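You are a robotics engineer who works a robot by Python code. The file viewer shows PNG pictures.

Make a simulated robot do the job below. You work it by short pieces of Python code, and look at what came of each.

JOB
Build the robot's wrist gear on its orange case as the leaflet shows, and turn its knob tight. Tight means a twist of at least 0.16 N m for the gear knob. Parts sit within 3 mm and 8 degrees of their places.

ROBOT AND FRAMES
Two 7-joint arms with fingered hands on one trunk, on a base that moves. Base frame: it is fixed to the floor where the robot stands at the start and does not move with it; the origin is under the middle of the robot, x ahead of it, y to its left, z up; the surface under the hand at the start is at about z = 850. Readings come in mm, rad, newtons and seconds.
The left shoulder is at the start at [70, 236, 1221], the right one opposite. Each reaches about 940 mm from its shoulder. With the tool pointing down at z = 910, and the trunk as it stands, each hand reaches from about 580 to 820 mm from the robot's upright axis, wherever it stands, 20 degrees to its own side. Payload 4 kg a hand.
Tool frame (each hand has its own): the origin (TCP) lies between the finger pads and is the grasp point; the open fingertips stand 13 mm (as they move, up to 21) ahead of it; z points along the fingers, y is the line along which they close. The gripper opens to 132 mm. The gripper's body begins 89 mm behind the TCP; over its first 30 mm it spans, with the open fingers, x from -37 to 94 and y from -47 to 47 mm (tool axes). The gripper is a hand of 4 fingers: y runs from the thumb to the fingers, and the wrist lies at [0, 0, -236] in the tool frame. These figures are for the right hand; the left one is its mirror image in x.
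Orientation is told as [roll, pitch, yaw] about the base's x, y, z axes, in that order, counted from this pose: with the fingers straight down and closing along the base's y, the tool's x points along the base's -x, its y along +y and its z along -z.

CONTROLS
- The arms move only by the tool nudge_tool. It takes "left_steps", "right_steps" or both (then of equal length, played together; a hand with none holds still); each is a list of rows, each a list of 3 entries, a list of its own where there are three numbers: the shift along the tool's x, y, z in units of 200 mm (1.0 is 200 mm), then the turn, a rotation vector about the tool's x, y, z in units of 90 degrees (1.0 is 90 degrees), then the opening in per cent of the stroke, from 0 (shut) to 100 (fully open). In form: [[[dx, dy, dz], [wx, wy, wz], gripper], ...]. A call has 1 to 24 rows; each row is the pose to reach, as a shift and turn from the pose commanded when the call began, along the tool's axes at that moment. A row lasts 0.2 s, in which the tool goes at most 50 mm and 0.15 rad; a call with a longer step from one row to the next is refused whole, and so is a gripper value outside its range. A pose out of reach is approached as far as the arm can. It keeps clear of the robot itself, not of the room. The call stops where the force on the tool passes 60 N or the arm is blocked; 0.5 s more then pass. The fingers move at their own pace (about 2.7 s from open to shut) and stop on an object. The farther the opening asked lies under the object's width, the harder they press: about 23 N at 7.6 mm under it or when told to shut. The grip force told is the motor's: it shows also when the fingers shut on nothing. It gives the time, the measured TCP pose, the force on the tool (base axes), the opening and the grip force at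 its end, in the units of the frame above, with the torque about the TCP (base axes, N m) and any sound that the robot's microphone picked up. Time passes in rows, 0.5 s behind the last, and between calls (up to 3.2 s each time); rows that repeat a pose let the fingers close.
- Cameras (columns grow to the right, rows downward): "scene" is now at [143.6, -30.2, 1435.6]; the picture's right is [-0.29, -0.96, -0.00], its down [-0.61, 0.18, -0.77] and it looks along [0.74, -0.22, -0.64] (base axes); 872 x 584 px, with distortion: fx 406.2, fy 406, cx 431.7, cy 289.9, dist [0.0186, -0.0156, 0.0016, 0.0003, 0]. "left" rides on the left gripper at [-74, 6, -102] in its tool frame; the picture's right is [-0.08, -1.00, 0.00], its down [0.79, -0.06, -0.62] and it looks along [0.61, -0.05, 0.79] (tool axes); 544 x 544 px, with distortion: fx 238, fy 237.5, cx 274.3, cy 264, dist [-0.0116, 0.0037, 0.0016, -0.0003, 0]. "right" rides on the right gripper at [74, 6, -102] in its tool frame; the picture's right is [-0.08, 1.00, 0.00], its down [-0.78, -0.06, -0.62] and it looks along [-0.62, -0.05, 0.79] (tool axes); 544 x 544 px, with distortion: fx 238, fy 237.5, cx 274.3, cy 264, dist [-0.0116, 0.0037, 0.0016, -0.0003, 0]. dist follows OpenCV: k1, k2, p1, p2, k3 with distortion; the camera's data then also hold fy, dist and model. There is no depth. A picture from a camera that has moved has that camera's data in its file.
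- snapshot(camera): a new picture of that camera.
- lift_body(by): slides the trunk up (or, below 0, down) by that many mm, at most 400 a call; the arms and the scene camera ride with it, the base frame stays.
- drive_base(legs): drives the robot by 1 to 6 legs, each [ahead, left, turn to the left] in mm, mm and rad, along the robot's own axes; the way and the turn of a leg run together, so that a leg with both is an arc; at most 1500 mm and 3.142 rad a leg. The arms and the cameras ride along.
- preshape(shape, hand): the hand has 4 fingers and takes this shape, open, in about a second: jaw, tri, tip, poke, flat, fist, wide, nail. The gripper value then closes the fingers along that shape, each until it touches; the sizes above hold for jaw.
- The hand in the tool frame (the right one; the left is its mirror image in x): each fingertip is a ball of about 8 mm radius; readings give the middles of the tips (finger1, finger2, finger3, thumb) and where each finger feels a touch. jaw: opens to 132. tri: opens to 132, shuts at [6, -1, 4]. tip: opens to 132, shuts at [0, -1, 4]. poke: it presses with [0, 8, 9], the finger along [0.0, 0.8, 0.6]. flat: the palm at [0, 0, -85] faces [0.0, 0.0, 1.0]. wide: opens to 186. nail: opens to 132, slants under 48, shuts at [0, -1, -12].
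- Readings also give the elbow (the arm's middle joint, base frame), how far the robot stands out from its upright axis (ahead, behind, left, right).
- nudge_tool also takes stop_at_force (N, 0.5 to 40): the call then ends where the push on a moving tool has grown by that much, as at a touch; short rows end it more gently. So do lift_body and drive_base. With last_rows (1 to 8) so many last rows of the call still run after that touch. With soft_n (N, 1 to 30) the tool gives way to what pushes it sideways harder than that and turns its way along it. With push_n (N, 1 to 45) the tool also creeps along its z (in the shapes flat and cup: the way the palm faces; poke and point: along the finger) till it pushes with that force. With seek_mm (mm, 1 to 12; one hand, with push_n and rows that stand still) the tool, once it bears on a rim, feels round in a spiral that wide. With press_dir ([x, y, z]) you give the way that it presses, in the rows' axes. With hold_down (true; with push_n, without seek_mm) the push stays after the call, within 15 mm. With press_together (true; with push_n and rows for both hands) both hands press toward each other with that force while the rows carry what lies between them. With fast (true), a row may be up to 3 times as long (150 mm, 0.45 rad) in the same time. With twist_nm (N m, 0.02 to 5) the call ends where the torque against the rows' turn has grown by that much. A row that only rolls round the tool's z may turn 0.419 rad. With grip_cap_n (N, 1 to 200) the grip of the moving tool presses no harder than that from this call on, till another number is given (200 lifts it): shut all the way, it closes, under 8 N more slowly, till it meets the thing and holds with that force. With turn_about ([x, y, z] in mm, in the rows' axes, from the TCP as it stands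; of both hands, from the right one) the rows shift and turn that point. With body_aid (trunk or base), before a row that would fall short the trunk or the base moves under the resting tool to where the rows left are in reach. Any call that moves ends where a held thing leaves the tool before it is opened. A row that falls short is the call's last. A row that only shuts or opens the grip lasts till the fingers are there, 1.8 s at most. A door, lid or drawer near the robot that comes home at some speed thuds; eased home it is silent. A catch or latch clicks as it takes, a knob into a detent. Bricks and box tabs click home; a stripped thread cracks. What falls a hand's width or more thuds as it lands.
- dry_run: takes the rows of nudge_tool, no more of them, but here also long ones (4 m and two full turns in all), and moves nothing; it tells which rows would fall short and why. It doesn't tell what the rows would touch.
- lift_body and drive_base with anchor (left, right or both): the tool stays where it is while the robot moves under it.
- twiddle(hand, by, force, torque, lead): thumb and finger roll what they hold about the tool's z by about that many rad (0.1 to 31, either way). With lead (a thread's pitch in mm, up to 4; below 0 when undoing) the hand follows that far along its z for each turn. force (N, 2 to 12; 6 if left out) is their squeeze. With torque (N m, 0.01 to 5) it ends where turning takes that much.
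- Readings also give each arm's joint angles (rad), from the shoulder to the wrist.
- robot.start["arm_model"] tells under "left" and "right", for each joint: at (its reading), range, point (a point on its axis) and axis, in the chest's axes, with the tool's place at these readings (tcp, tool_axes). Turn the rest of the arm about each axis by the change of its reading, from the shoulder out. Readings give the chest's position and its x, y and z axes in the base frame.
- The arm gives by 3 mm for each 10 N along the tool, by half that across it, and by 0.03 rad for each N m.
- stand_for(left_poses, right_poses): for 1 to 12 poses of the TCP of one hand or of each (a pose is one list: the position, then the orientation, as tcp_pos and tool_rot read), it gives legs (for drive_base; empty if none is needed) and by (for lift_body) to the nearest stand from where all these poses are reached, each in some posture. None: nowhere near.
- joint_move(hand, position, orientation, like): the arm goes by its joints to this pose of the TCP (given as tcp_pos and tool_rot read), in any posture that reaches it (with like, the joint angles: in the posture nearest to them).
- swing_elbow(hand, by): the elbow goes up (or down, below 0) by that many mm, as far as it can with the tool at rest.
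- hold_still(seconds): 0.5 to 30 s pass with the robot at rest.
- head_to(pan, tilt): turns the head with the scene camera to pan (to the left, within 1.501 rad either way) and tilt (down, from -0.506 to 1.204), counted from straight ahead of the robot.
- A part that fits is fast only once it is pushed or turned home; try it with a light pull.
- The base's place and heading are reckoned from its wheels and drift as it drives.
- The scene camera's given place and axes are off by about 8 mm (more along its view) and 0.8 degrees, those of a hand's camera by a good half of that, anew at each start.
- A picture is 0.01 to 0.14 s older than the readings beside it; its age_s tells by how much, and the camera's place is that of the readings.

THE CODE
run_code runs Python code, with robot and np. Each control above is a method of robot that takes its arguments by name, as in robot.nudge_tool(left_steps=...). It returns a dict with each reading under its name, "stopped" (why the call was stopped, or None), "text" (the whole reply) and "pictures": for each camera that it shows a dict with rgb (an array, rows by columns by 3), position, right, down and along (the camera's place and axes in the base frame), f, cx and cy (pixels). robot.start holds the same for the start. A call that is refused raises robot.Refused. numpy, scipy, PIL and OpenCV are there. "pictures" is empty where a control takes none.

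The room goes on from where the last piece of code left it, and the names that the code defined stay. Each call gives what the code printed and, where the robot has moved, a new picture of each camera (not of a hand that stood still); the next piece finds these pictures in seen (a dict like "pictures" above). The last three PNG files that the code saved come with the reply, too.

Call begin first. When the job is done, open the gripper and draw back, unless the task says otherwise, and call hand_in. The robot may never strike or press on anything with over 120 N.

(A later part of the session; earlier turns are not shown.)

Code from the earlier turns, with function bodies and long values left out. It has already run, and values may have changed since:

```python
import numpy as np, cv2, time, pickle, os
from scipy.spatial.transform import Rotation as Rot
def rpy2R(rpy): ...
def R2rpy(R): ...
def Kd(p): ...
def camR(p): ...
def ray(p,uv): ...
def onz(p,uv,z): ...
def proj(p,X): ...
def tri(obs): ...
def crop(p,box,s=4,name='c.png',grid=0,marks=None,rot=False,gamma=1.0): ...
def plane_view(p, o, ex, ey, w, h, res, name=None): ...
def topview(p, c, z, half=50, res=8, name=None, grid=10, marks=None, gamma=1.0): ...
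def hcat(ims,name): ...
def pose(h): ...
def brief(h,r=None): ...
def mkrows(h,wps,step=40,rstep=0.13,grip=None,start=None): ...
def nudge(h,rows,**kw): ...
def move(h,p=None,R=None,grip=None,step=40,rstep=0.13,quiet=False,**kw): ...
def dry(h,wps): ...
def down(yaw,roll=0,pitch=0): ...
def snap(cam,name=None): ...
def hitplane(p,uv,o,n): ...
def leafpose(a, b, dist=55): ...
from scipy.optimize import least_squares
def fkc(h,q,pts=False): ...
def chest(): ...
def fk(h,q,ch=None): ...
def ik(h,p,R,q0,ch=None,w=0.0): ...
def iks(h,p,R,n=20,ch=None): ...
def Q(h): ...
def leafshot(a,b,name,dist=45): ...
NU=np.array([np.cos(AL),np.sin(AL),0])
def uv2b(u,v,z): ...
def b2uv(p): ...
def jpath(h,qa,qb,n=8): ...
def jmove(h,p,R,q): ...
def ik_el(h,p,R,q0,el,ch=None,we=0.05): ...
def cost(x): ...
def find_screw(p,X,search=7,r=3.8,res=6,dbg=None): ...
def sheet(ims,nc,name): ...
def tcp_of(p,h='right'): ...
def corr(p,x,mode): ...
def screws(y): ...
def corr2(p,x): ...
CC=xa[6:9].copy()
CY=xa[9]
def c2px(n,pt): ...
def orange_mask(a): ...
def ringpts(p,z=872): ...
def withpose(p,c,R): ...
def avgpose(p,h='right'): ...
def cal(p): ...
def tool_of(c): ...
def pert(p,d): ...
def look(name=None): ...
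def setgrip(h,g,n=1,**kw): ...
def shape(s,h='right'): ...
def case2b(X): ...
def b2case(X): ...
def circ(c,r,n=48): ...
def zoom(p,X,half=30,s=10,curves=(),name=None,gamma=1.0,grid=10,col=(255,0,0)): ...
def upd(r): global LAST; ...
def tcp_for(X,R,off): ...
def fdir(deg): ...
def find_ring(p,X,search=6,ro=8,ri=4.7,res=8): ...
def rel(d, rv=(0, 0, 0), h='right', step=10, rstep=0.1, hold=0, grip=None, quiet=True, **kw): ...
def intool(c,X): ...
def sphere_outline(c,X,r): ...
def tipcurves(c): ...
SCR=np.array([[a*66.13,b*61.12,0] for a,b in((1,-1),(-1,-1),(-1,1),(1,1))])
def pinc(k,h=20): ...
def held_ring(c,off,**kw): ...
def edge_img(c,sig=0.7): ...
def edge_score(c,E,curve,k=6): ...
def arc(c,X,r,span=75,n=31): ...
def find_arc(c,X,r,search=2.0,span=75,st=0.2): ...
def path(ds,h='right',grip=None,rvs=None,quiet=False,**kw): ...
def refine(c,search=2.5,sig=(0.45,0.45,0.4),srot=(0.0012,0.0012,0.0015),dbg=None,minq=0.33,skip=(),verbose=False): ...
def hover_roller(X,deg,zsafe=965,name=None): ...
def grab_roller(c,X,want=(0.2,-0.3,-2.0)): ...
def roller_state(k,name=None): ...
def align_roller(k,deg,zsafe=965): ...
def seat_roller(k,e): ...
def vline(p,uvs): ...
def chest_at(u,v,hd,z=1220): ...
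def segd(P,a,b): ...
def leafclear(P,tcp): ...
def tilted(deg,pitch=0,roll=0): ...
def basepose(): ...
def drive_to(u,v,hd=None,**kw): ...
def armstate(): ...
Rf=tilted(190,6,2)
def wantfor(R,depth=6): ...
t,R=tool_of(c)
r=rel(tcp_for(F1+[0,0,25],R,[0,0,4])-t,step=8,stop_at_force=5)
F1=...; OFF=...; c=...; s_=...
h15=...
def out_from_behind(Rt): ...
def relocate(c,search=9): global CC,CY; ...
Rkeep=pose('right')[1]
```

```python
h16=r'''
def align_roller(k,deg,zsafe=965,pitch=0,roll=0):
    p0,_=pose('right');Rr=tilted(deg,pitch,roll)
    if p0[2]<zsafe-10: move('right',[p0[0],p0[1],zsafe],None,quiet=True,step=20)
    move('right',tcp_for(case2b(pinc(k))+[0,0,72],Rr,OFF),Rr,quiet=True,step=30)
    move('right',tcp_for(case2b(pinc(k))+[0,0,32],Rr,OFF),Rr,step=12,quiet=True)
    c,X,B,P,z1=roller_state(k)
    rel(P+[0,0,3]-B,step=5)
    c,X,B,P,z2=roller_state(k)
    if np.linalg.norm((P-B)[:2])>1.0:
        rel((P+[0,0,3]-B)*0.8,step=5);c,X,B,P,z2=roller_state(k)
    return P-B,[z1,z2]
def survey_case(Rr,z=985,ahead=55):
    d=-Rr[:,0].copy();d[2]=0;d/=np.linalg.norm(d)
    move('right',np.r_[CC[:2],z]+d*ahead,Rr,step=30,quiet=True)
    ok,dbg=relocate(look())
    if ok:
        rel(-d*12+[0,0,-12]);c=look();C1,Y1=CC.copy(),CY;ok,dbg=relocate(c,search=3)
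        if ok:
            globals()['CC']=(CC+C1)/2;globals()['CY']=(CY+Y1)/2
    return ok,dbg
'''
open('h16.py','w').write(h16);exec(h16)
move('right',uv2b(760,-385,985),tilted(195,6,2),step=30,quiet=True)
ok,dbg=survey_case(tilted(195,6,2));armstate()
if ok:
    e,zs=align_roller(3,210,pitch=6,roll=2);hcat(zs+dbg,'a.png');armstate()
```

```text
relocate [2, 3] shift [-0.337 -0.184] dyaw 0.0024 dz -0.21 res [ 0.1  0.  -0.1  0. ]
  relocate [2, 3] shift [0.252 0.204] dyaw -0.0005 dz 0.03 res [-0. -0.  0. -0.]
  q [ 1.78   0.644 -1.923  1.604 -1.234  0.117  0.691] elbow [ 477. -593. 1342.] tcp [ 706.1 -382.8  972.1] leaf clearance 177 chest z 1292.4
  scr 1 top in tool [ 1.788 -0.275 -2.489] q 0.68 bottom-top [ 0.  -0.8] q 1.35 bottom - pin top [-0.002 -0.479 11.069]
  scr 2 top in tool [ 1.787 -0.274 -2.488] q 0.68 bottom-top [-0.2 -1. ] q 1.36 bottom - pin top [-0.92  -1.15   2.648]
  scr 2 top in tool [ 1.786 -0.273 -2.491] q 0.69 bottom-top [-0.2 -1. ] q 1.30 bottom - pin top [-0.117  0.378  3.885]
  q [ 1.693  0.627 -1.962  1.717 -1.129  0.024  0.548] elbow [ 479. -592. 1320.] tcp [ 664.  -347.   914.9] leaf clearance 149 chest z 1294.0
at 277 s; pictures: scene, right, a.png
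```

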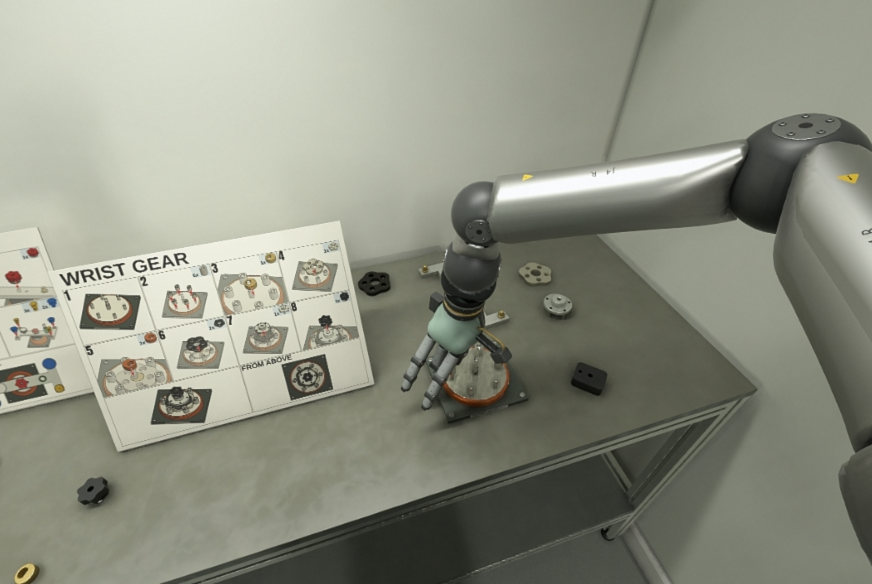

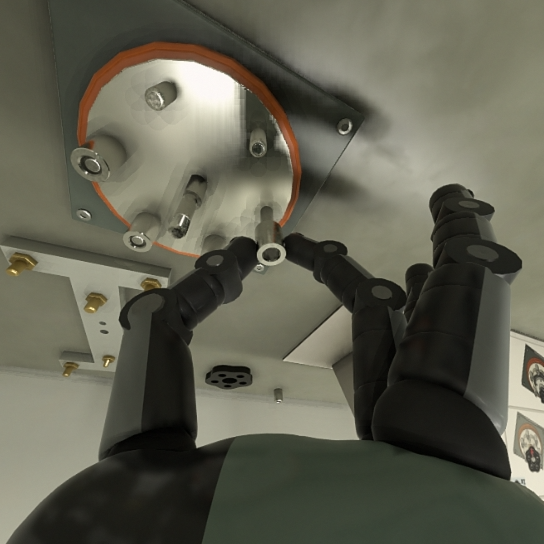

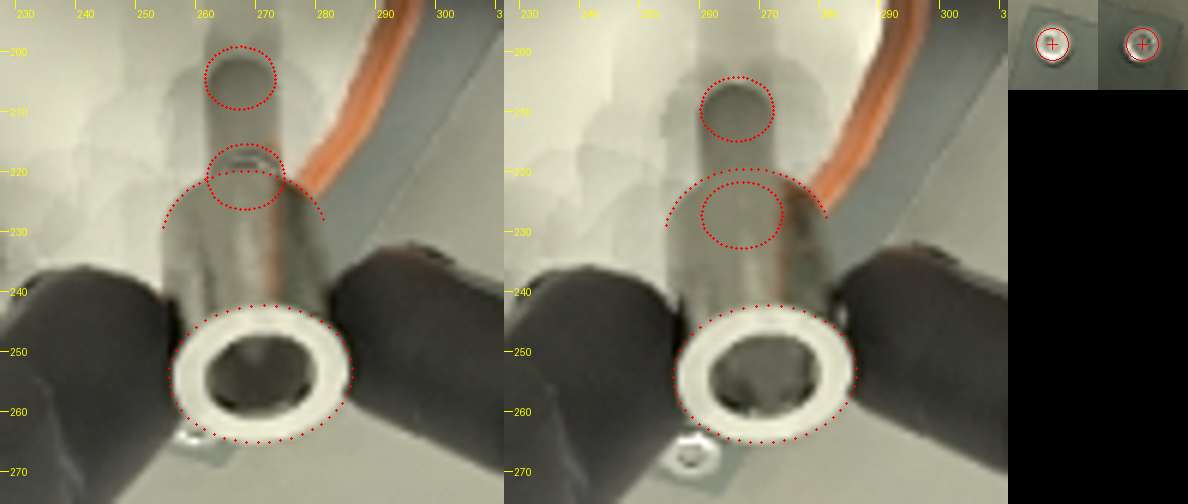

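```python
ok,zs=seat_roller(3,e);hcat(zs,'a.png')
```

```text
>> stopped in row 18 (right hand): the force on the tool changed by as much as was asked; the commanded pose now lies on the row's line, as far along as the tool got
  went -24.4 of -23.9 F [0.0, 0.6, 0.0]
  scr 2 top in tool [ 1.132 -1.222 -2.457] q 0.66 bottom-top [0. 0.] q 0.66 bottom - pin top [  2.256   0.212 -20.473]
  placed [ 0.029  0.592 -0.   ] q 0.29
at 286 s; pictures: scene, right, a.png
```

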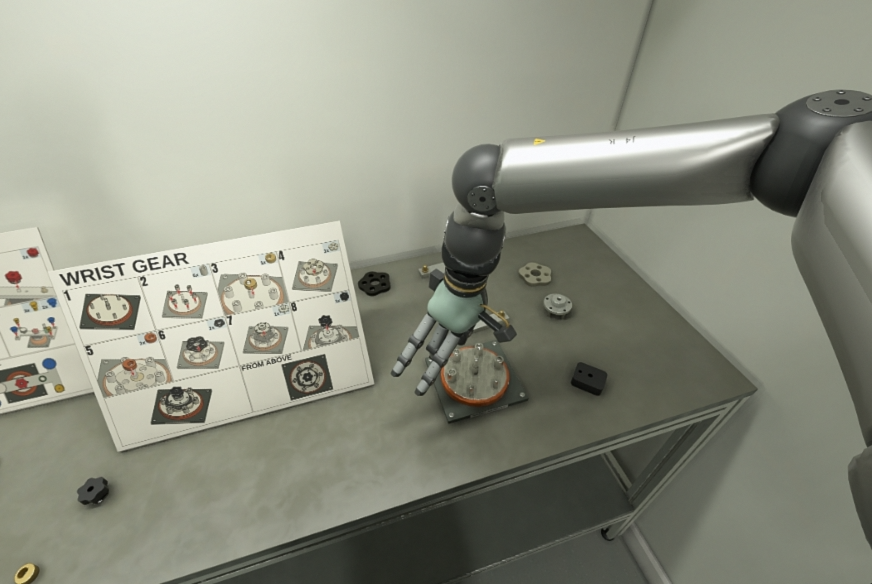

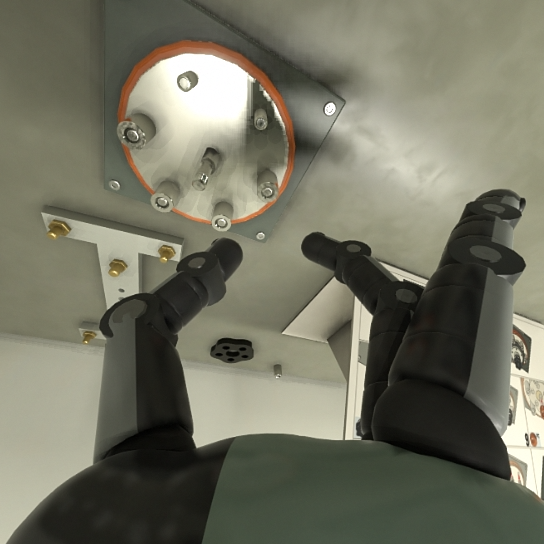

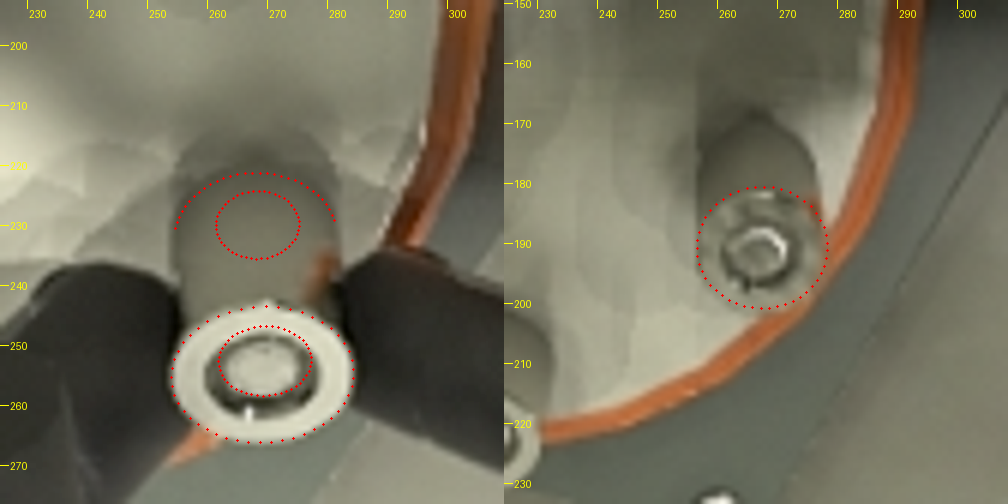

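```python
h17=r'''
def go_behind():
    move('right',uv2b(720,-390,985),tilted(200,10),step=30,quiet=True)
    move('right',uv2b(850,-370,985),tilted(200,14),step=30,quiet=True)
    for i in range(2):
        h=basepose()[2];r=upd(robot.drive_base(legs=[[0,0,float(np.radians((46-h)/(2-i)))]],anchor='right'))
        if r['stopped']: return False
    r=drive_to(169,-215)
    if r['stopped']: return False
    upd(robot.head_to(pan=-0.85,tilt=0.6))
    upd(robot.swing_elbow(hand='right',by=90));armstate()
    move('right',uv2b(955,-330,950),tilted(192,10),step=25,quiet=True)
    move('right',uv2b(965,-272,935),tilted(192,8),step=20,quiet=True)
    upd(robot.swing_elbow(hand='right',by=70));armstate()
    return True
'''
open('h17.py','w').write(h17);exec(h17)
if go_behind():
    Rf=tilted(195,14,5)
    move('right',uv2b(985,-168,930),Rf,step=15,quiet=True)
    upd(robot.swing_elbow(hand='right',by=30));armstate()
    c=look('d4');F2,s_=find_ring(c,uv2b(1018,-167,871),search=10);print(b2uv(F2),s_)
    zoom(c,F2,60,7,[circ(F2,8)],'a.png')
```

```text
base [ 169.  -217.5   45.7] None
  q [ 0.775  1.862 -1.028  1.742 -1.08   0.068  0.433] elbow [ 601. -600. 1354.] tcp [ 903.3 -419.4  983.6] leaf clearance 215 chest z 1292.9
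  q [ 1.841  1.236 -2.131  1.316 -1.189  0.079  0.674] elbow [ 709. -459. 1317.] tcp [ 964.7 -270.1  932.9] leaf clearance 96 chest z 1294.4
  q [ 1.925  1.038 -2.398  1.312 -0.871  0.176  0.846] elbow [ 726. -397. 1345.] tcp [ 984.8 -167.5  930. ] leaf clearance 79 chest z 1297.2
[1019.495 -164.292  871.   ] 0.5666671395301819
at 310 s; pictures: scene, right, left, a.png
```

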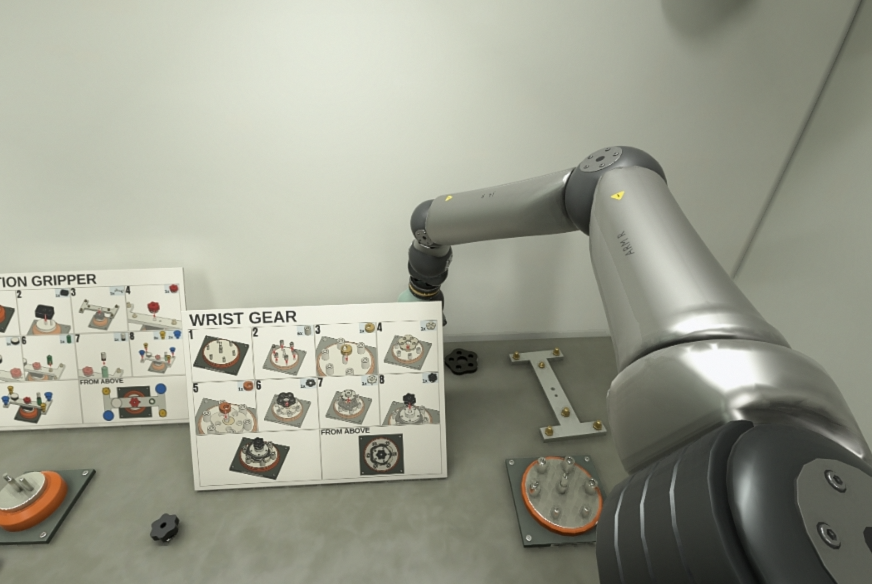

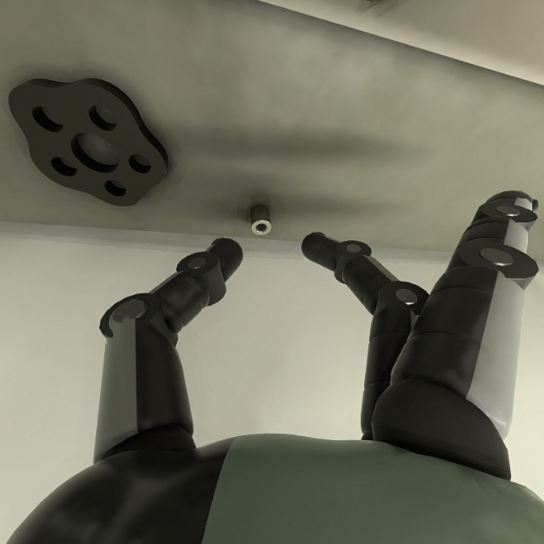

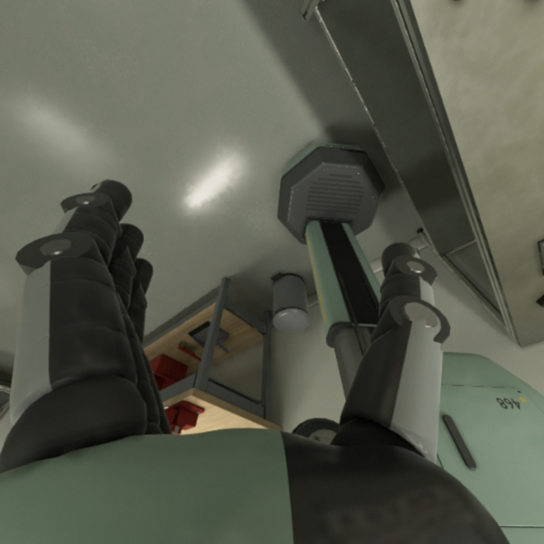

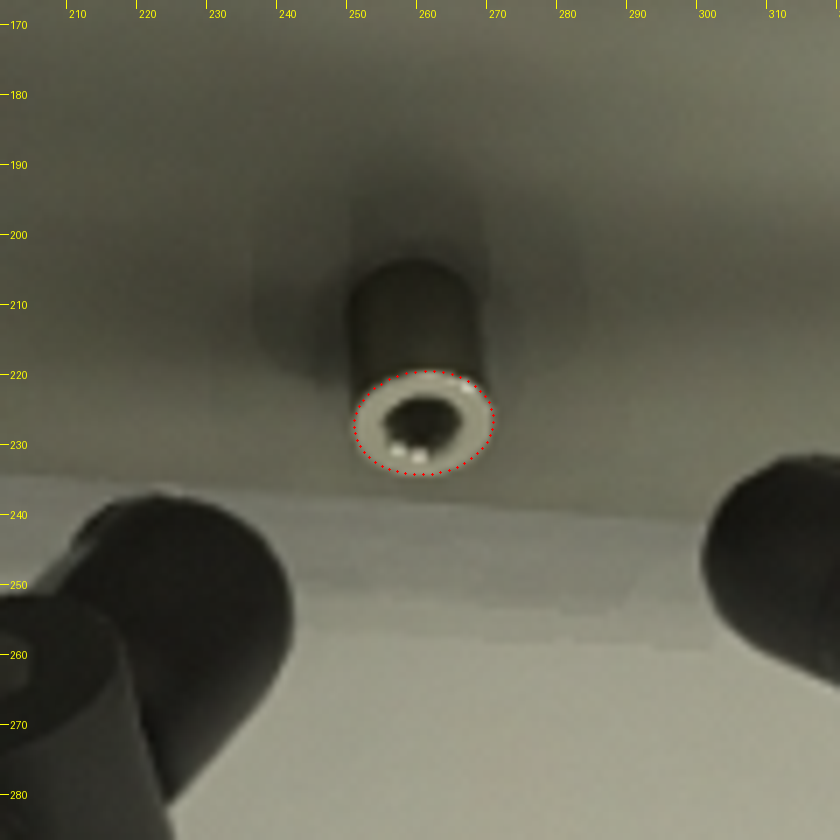

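```python
t,R=tool_of(c);T=tcp_for(F2-[0,0,6],R,[0.2,-0.8,4])
print('edge',b2uv(onz(c,(260,238),851)))
for n,pt,r_ in[('f1',(23,79,4),8),('f3',(-23,79,4),8),('f3b',(-23,60,-50),12),('thumb',(0,-27,3),10),('thumbk',(0,-68,-45),14),('box',(-59,15,-120),0),('box',(-59,-15,-120),0),('palm',(-40,-40,-95),0)]:
    q_=b2uv(T+R@np.array(pt,float));print(n,'u max %.0f z min %.0f'%(q_[0]+r_,q_[2]-r_))
r=rel(tcp_for(F2+[0,0,25],R,[0,0,4])-t,step=5,stop_at_force=4);armstate()
if not r['stopped']:
    c=look('d5');F2,s_=find_ring(c,F2);print(b2uv(F2),s_)
    res=grab_roller(c,F2,want=wantfor(tool_of(c)[1]))
    if res: OFF,z=res;z.save('a.png')
armstate()
```

```text
edge [1051.519 -158.621  851.   ]
f1 u max 984 z min 858
f3 u max 1027 z min 869
f3b u max 1025 z min 916
thumb u max 1037 z min 854
thumbk u max 1042 z min 893
box u max 1044 z min 1001
box u max 1053 z min 998
palm u max 1047 z min 967
  q [ 1.684  0.983 -2.152  1.058 -0.916  0.202  0.696] elbow [ 729. -370. 1301.] tcp [1018.3 -164.   900.8] leaf clearance 102 chest z 1292.2
[1018.833 -164.027  871.   ] 0.6084994077682495
  off [-0.101 -0.026 -0.244] q 0.52
  held [-1.1   -1.77  -2.289] [-1.273 -1.086 -2.187] q 0.44 tilt [-1.  0.] w 11.4 [[22.2, 79.2, 3.1], [0.0, 12.2, 5.0], [-23.4, 77.7, 2.6], [-0.2, -16.0, 3.8]]
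  q [ 1.676  0.984 -2.128  1.056 -0.929  0.192  0.688] elbow [ 732. -370. 1298.] tcp [1017.7 -162.6  901.9] leaf clearance 102 chest z 1292.2
at 317 s; pictures: scene, right, a.png
```

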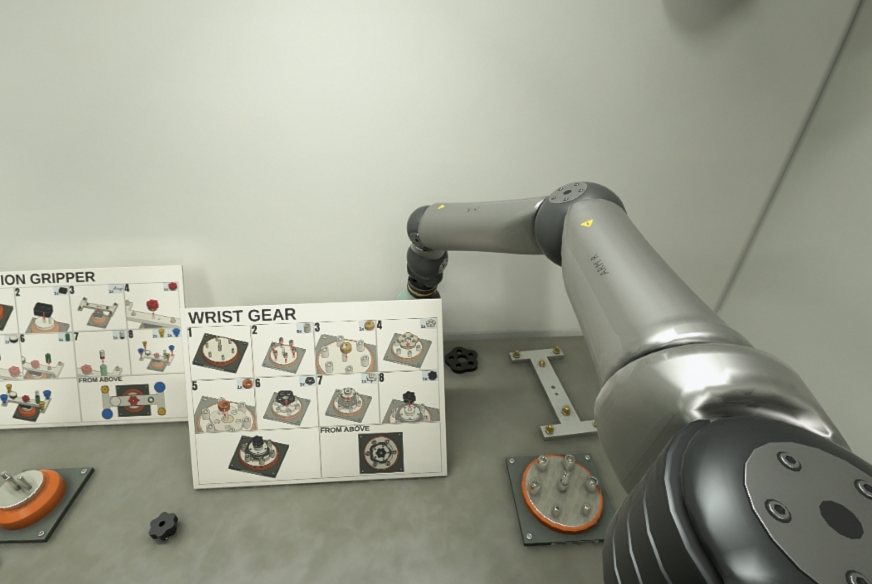

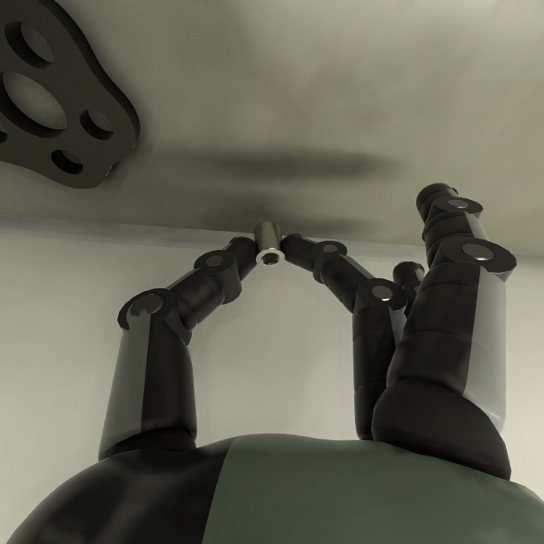

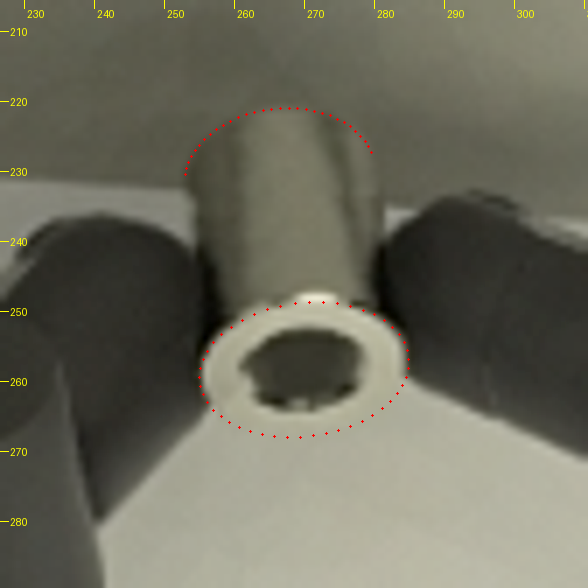

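```python
Rkeep=pose('right')[1]
out_from_behind(Rkeep)
move('right',uv2b(760,-385,985),tilted(195,14,5),step=30,quiet=True)
ok,dbg=survey_case(tilted(180,14,5),ahead=45)
if ok:
    e,zs=align_roller(4,150,pitch=14,roll=5);hcat(zs+dbg,'a.png');armstate()
```

```text
q [ 1.946  1.524 -2.073  1.471 -1.189 -0.005  0.466] elbow [ 665. -541. 1296.] tcp [ 958.6 -330.   956.2] leaf clearance 151 chest z 1292.8
  q [ 1.901  1.819 -1.843  1.651 -1.365 -0.082  0.346] elbow [ 596. -612. 1268.] tcp [ 904.  -414.5  973.9] leaf clearance 218 chest z 1292.2
base [ 110.1 -171.7   45.6] None
[ 107.8 -167.9   23.1] None
  q [ 1.794  1.126 -1.936  1.475 -1.159  0.068  0.487] elbow [ 547. -569. 1320.] tcp [ 848.5 -362.4  973.3] leaf clearance 157 chest z 1290.2
[ 107.7 -174.4    0.1] None
  q [ 1.684  0.389 -1.897  0.965 -1.129  0.241  0.367] elbow [ 510. -507. 1319.] tcp [ 848.8 -362.6  974. ] leaf clearance 153 chest z 1289.7
  relocate [2, 3] shift [2.249 2.097] dyaw -0.0020 dz 0.00 res [-0. -0.  0.  0.]
  relocate [2, 3] shift [-0.424 -0.595] dyaw 0.0027 dz -0.12 res [ 0.  0. -0.  0.]
  scr 4 top in tool [-0.672 -0.903 -2.325] q 0.39 bottom-top [-0.6  0.2] q 1.06 bottom - pin top [-0.689  0.556 12.318]
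  scr 4 top in tool [-0.672 -0.903 -2.324] q 0.38 bottom-top [-0.8  0. ] q 0.91 bottom - pin top [-0.224  0.114  3.574]
  q [ 1.693  0.703 -1.974  2.007 -1.21  -0.312  1.778] elbow [ 466. -607. 1316.] tcp [ 625.9 -369.1  914.4] leaf clearance 185 chest z 1293.1
at 340 s; pictures: scene, right, left, a.png
```

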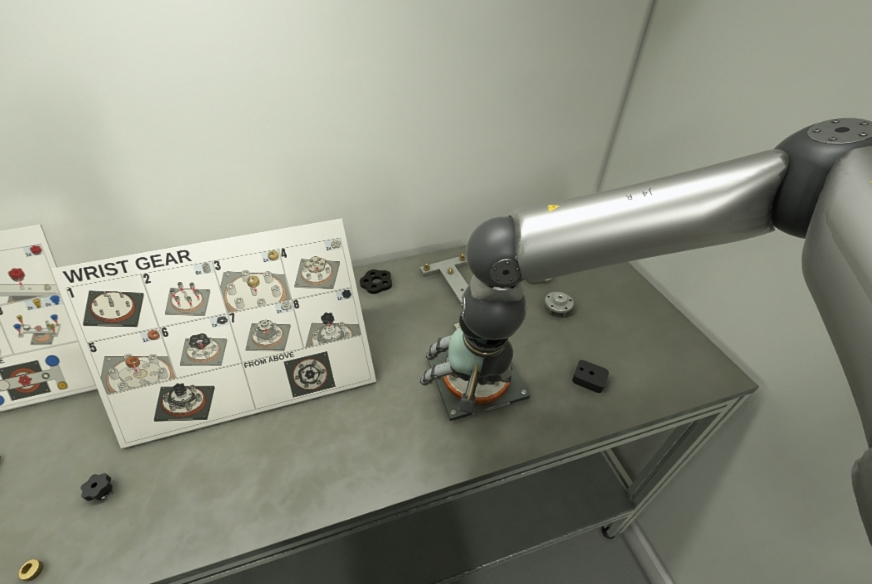

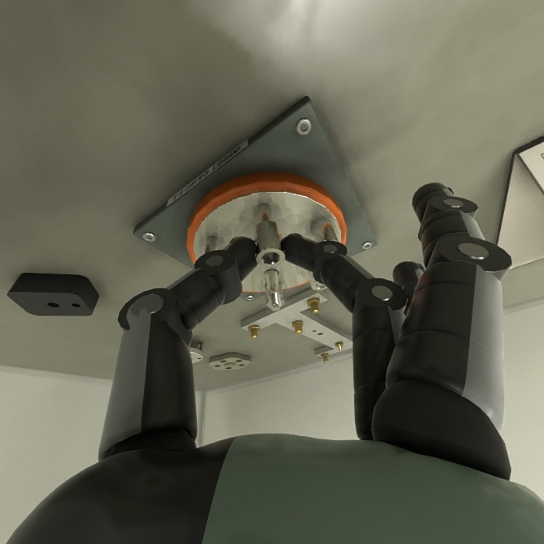

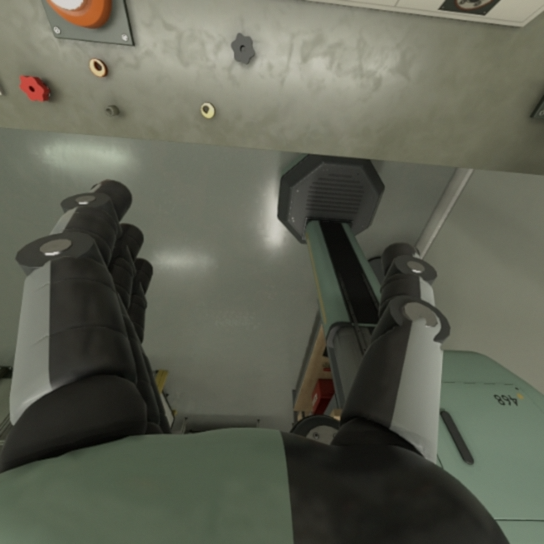

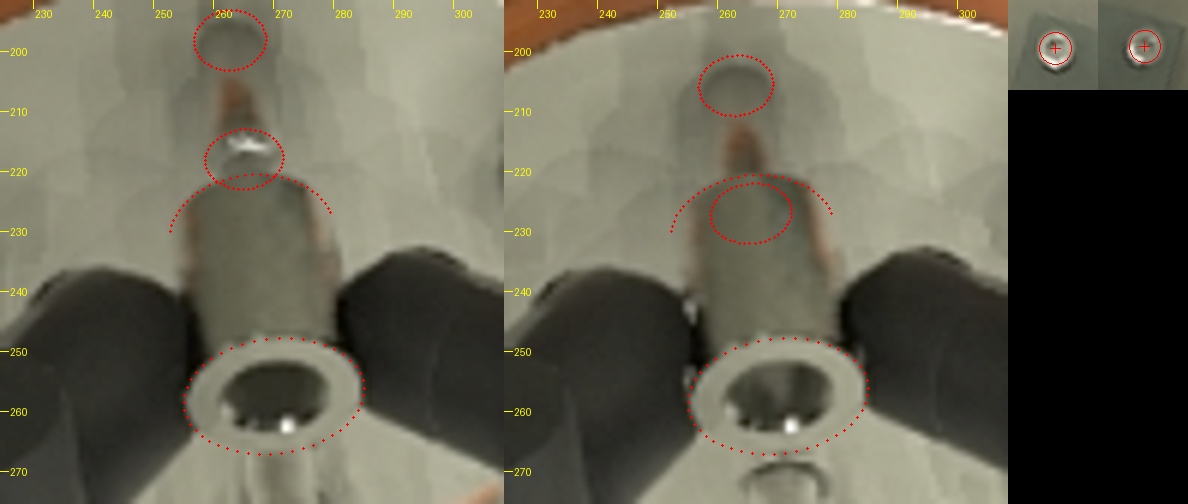

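```python
ok,zs=seat_roller(4,e);hcat(zs,'a.png')
```

```text
>> stopped in row 17 (right hand): the force on the tool changed by as much as was asked; the commanded pose now lies on the row's line, as far along as the tool got
  went -22.8 of -23.6 F [-0.3, -1.6, 0.9]
  scr 4 top in tool [-1.53  -1.089 -2.122] q 0.36 bottom-top [-1.2  1. ] q 0.89 bottom - pin top [ -0.033   0.382 -18.6  ]
  placed [ 0.081  0.867 -0.   ] q 0.22
at 348 s; pictures: scene, right, a.png
```

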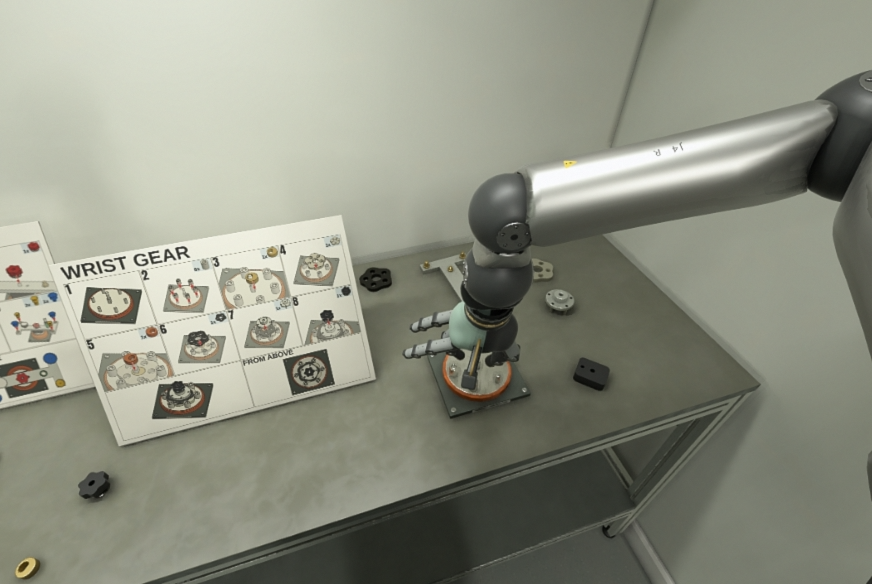

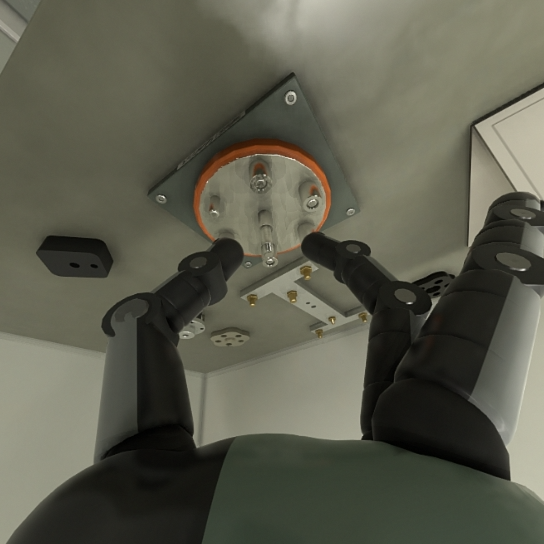

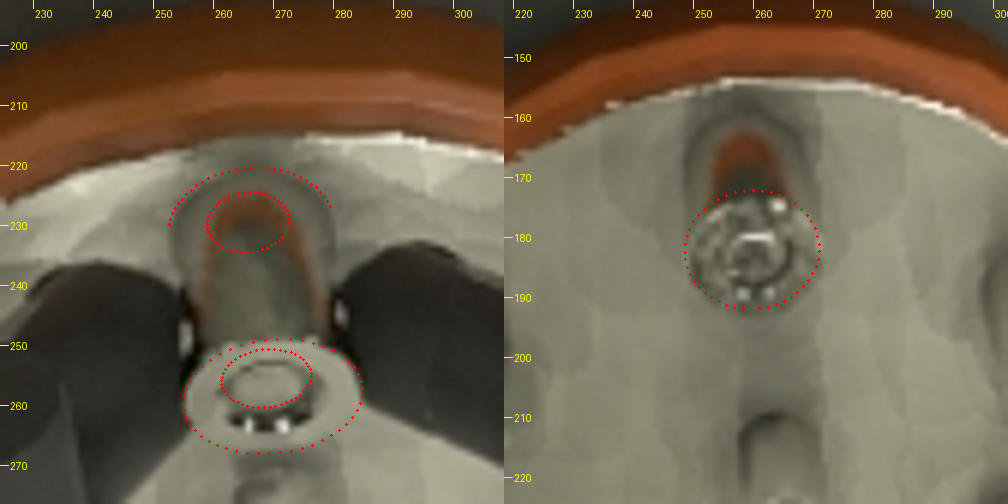

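```python
move('right',uv2b(560,-350,1000),fdir(180),step=30,quiet=True)
r=drive_to(90,560,0)
upd(robot.head_to(pan=-0.3,tilt=0.8))
c=look('e0');s=snap('scene','s3')
```

```text
base [ 87.7 567.2   0.6] None
at 355 s; pictures: scene, right, left
```

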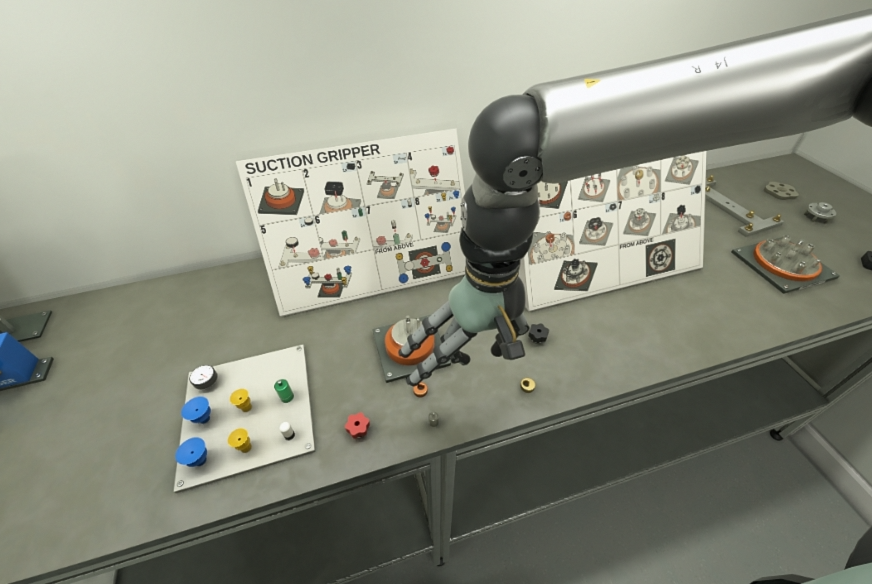

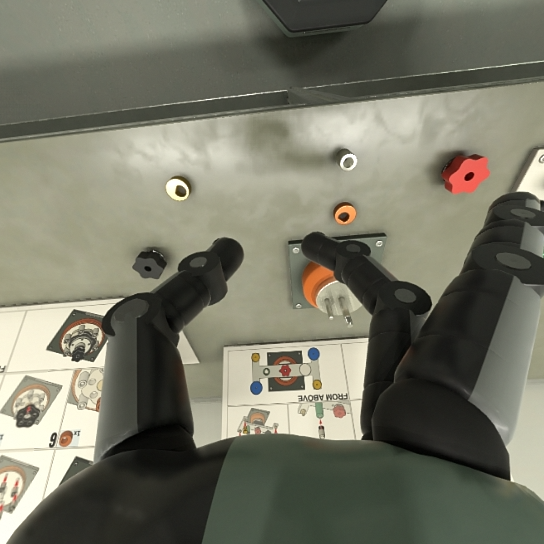

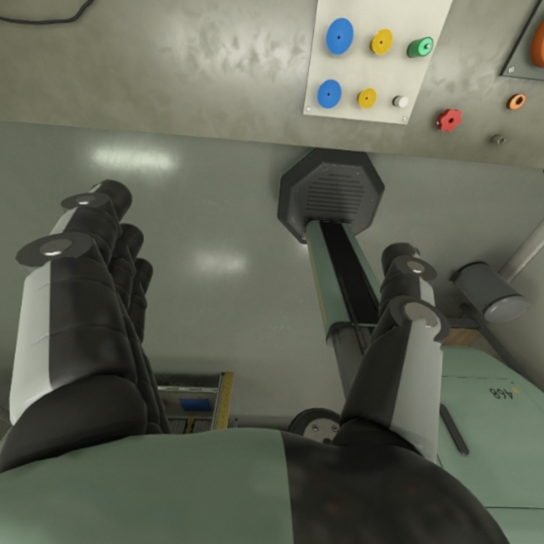

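```python
R6=onz(c,(348,161),871);BC=onz(c,(177,189),860);OC=onz(c,(345,214),860);KN=onz(c,(149,266),875)
print(b2uv(R6),b2uv(BC),b2uv(OC),b2uv(KN))
setgrip('right',50)
def view_of(X,deg,name,h=45,ahead=30,pitch=0):
    Rr=tilted(deg,pitch);d=-Rr[:,0].copy();d[2]=0;d/=np.linalg.norm(d)
    move('right',np.array(X)+[0,0,h]+d*ahead,Rr,step=25,quiet=True);return look(name)
move('right',np.r_[BC[:2],960],fdir(180),quiet=True)
c1=view_of(BC,180,'bc1',h=32,ahead=55);c2=view_of(BC,270,'bc2',h=32,ahead=0)
c3=view_of(BC,200,'bc3',h=40,ahead=-25,pitch=20)
hcat([topview(x,BC,860,20,15,grid=5) for x in(c1,c2,c3)],'a.png')
move('right',np.r_[BC[:2],940],fdir(200),quiet=True)
k1=view_of(KN,200,'kn1',h=45,ahead=45);k2=view_of(KN,200,'kn2',h=35,ahead=-40,pitch=25)
hcat([topview(k1,KN,875,28,12,grid=5,gamma=0.6),zoom(k2,KN-[0,0,10],42,9,gamma=0.6)],'b.png')
```

```text
[531.41  463.645 871.   ] [547.413 290.376 860.   ] [592.038 469.293 860.   ] [633.799 230.439 875.   ]
at 370 s; pictures: scene, right, a.png, b.png
```

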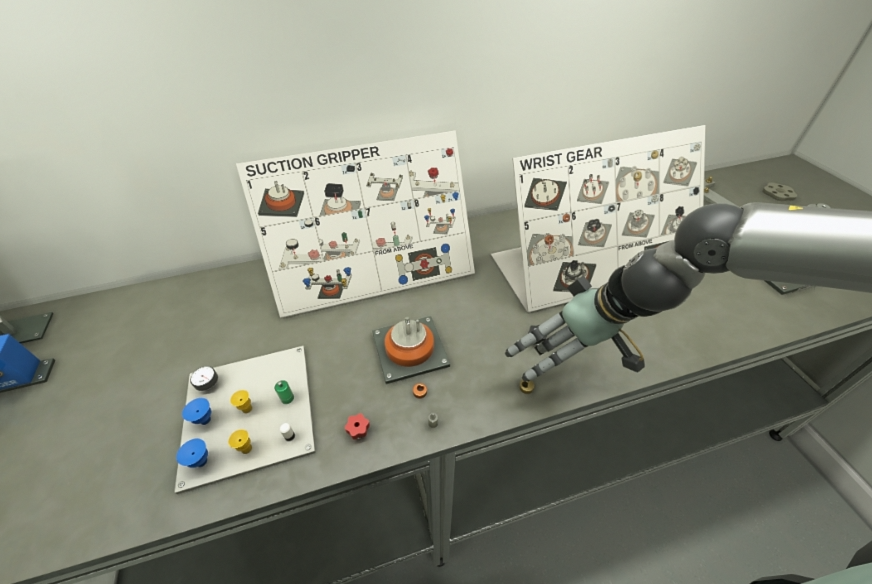

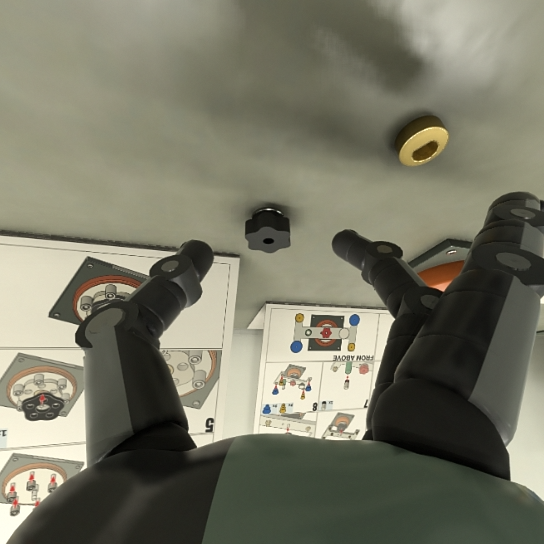

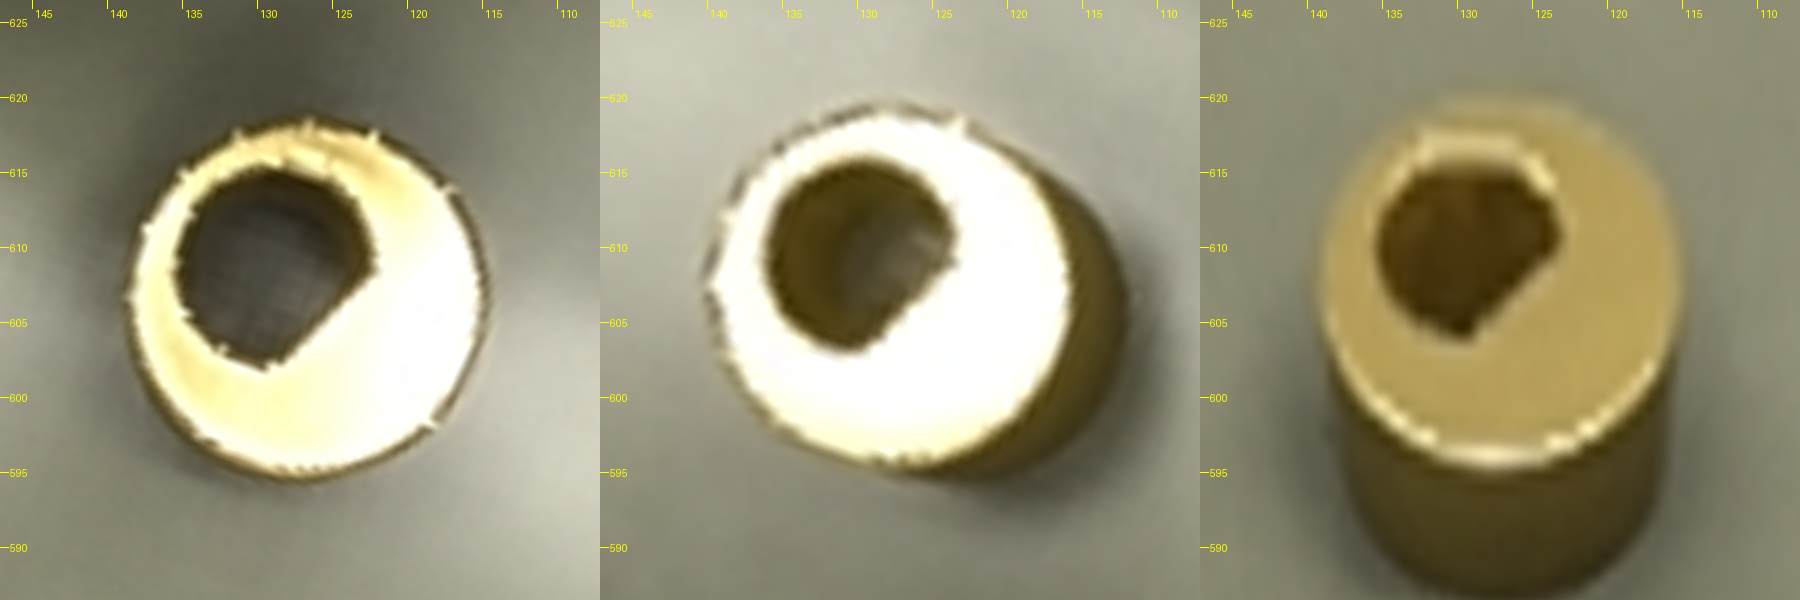

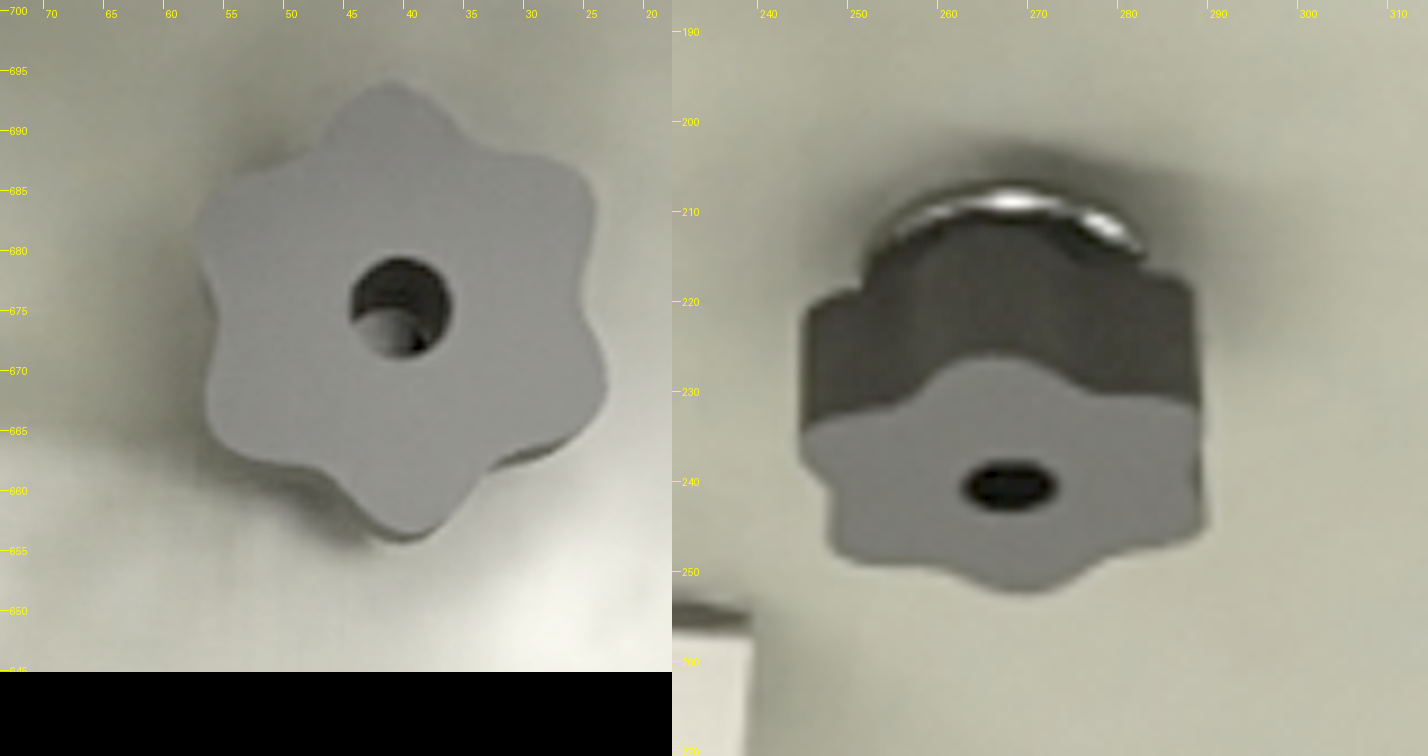

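```python
def tvpt(p,c,z,half,res,px): return proj(p,[c[0]+half-px[1]/res,c[1]+half-px[0]/res,z])
print('cam top',tri([(c1,tvpt(c1,BC,860,20,15,(308,302))),(c2,tvpt(c2,BC,860,20,15,(289,283))),(c3,tvpt(c3,BC,860,20,15,(293,277)))]))
print('knob top',tri([(k1,tvpt(k1,KN,875,28,12,(401,308))),(k2,(268,240.5))]))
rel([0,0,50],step=20)
move('right',uv2b(545,330,960),fdir(210),quiet=True,step=30)
c,R6,z1=hover_roller(R6,235,zsafe=950)
res=grab_roller(c,R6,want=(0.2,-0.8,-2.0))
if res: OFF,z=res;hcat([z1,z],'a.png')
```

```text
cam top (array([606.695, 127.187, 861.297]), [array([1.2, 0.7]), array([ 0.9, -0.4]), array([-0.6,  0.2])])
knob top (array([675.393,  40.665, 873.909]), [array([ 0.9, -0.1]), array([-0.7,  0.1])])
  roller [640.207 298.779 871.   ] q 0.58 in tool [-1.05  -0.284 29.067] [ 1.728  0.459 -2.025  1.99  -1.164 -0.024  0.529]
  off [0.376 0.703 0.635] q 0.40
  held [ 0.078 -1.473 -1.388] [ 0.069 -1.561 -1.387] q 0.48 tilt [ 0.2 -0.6] w 13.1 [[22.5, 80.9, 3.1], [0.3, 11.2, 4.8], [-23.4, 78.3, 4.1], [0.5, -16.8, 3.4]]
at 382 s; pictures: scene, right, a.png
```

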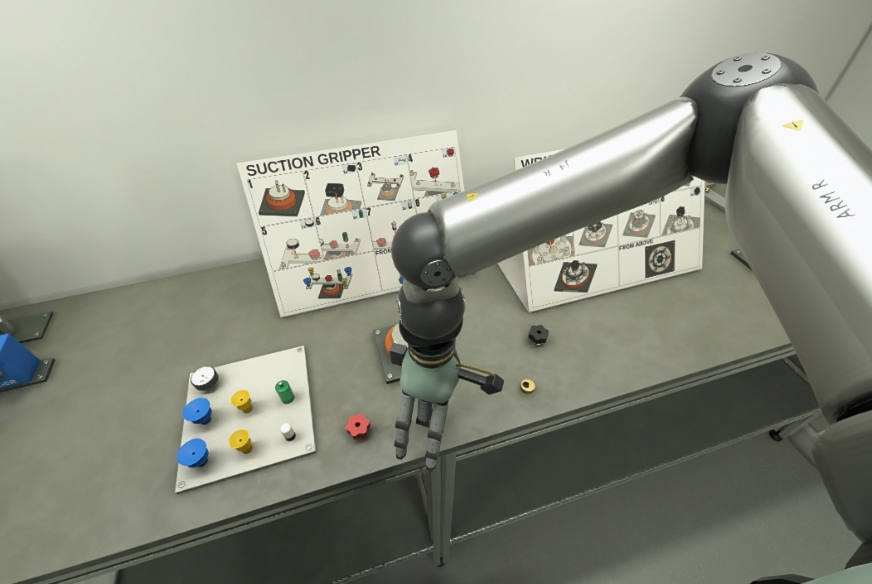

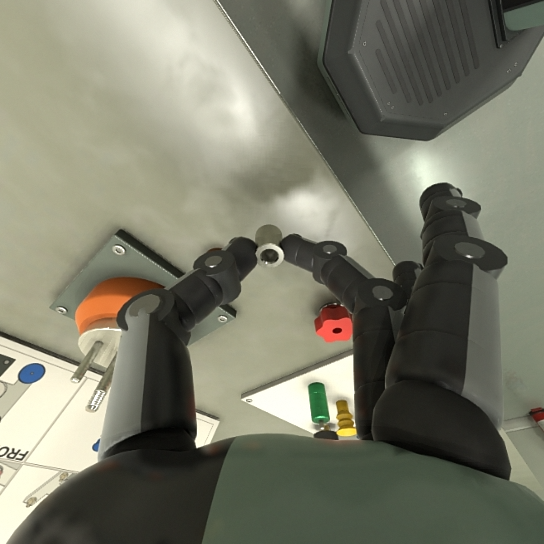

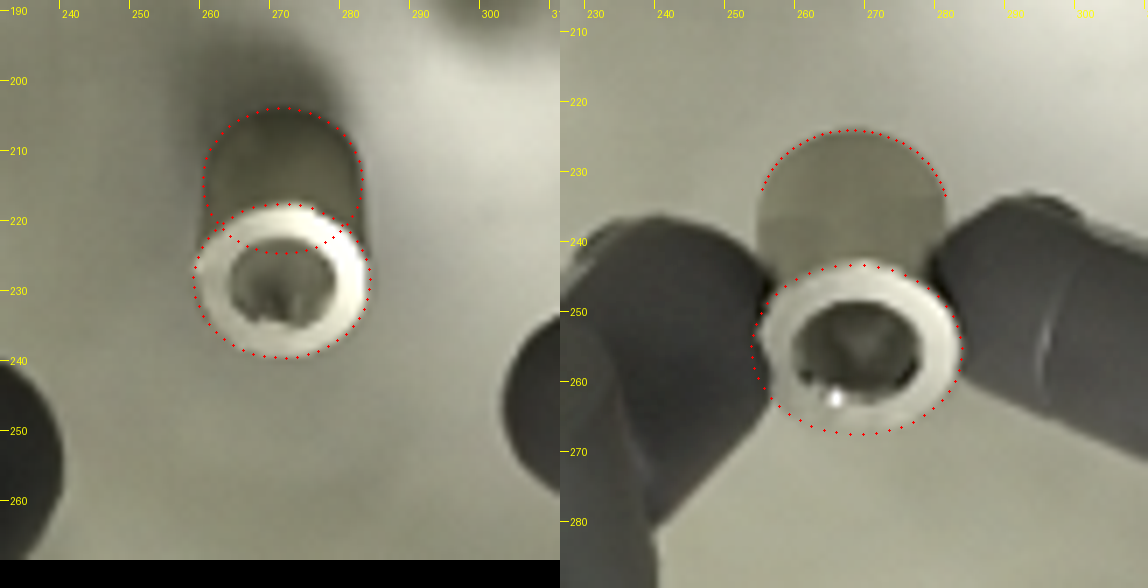

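```python
rel([0,0,90],step=20)
move('right',uv2b(550,370,995),fdir(195),quiet=True,step=30)
r=drive_to(100,-172,0);upd(robot.head_to(pan=-0.3,tilt=0.75))
move('right',np.r_[CC[:2],990]+NU*50,fdir(195),step=30,quiet=True)
ok,dbg=relocate(look(),search=16)
if ok: ok,dbg=survey_case(fdir(195),ahead=40)
if ok:
    e,zs=align_roller(5,210);hcat(zs+dbg,'a.png');armstate()
else: hcat(dbg,'a.png')
```

```text
base [ 100.2 -169.9   -0.4] None
  relocate [2, 3] shift [3.309 4.602] dyaw 0.0080 dz 0.16 res [-0.1 -0.   0.1 -0. ]
  relocate [1, 2, 3] shift [-0.495 -0.332] dyaw -0.0042 dz -0.60 res [ 0.1 -0.   0.1  0.1 -0.2  0.1]
  relocate [0, 1, 2, 3] shift [0.441 0.296] dyaw 0.0017 dz -0.52 res [-0.  -0.1 -0.   0.1  0.1  0.  -0.   0.2]
  scr 2 top in tool [-0.007 -1.516 -1.388] q 0.44 bottom-top [-0.2 -0.8] q 1.54 bottom - pin top [ 0.298 -0.561 11.154]
  scr 2 top in tool [-0.038 -1.395 -1.388] q 0.49 bottom-top [-0.2 -0.8] q 1.48 bottom - pin top [0.397 0.263 3.84 ]
  q [ 1.857  0.661 -2.18   1.765 -1.107  0.14   0.529] elbow [ 454. -598. 1349.] tcp [ 628.  -407.6  915.8] leaf clearance 217 chest z 1286.2
at 398 s; pictures: scene, right, left, a.png
```

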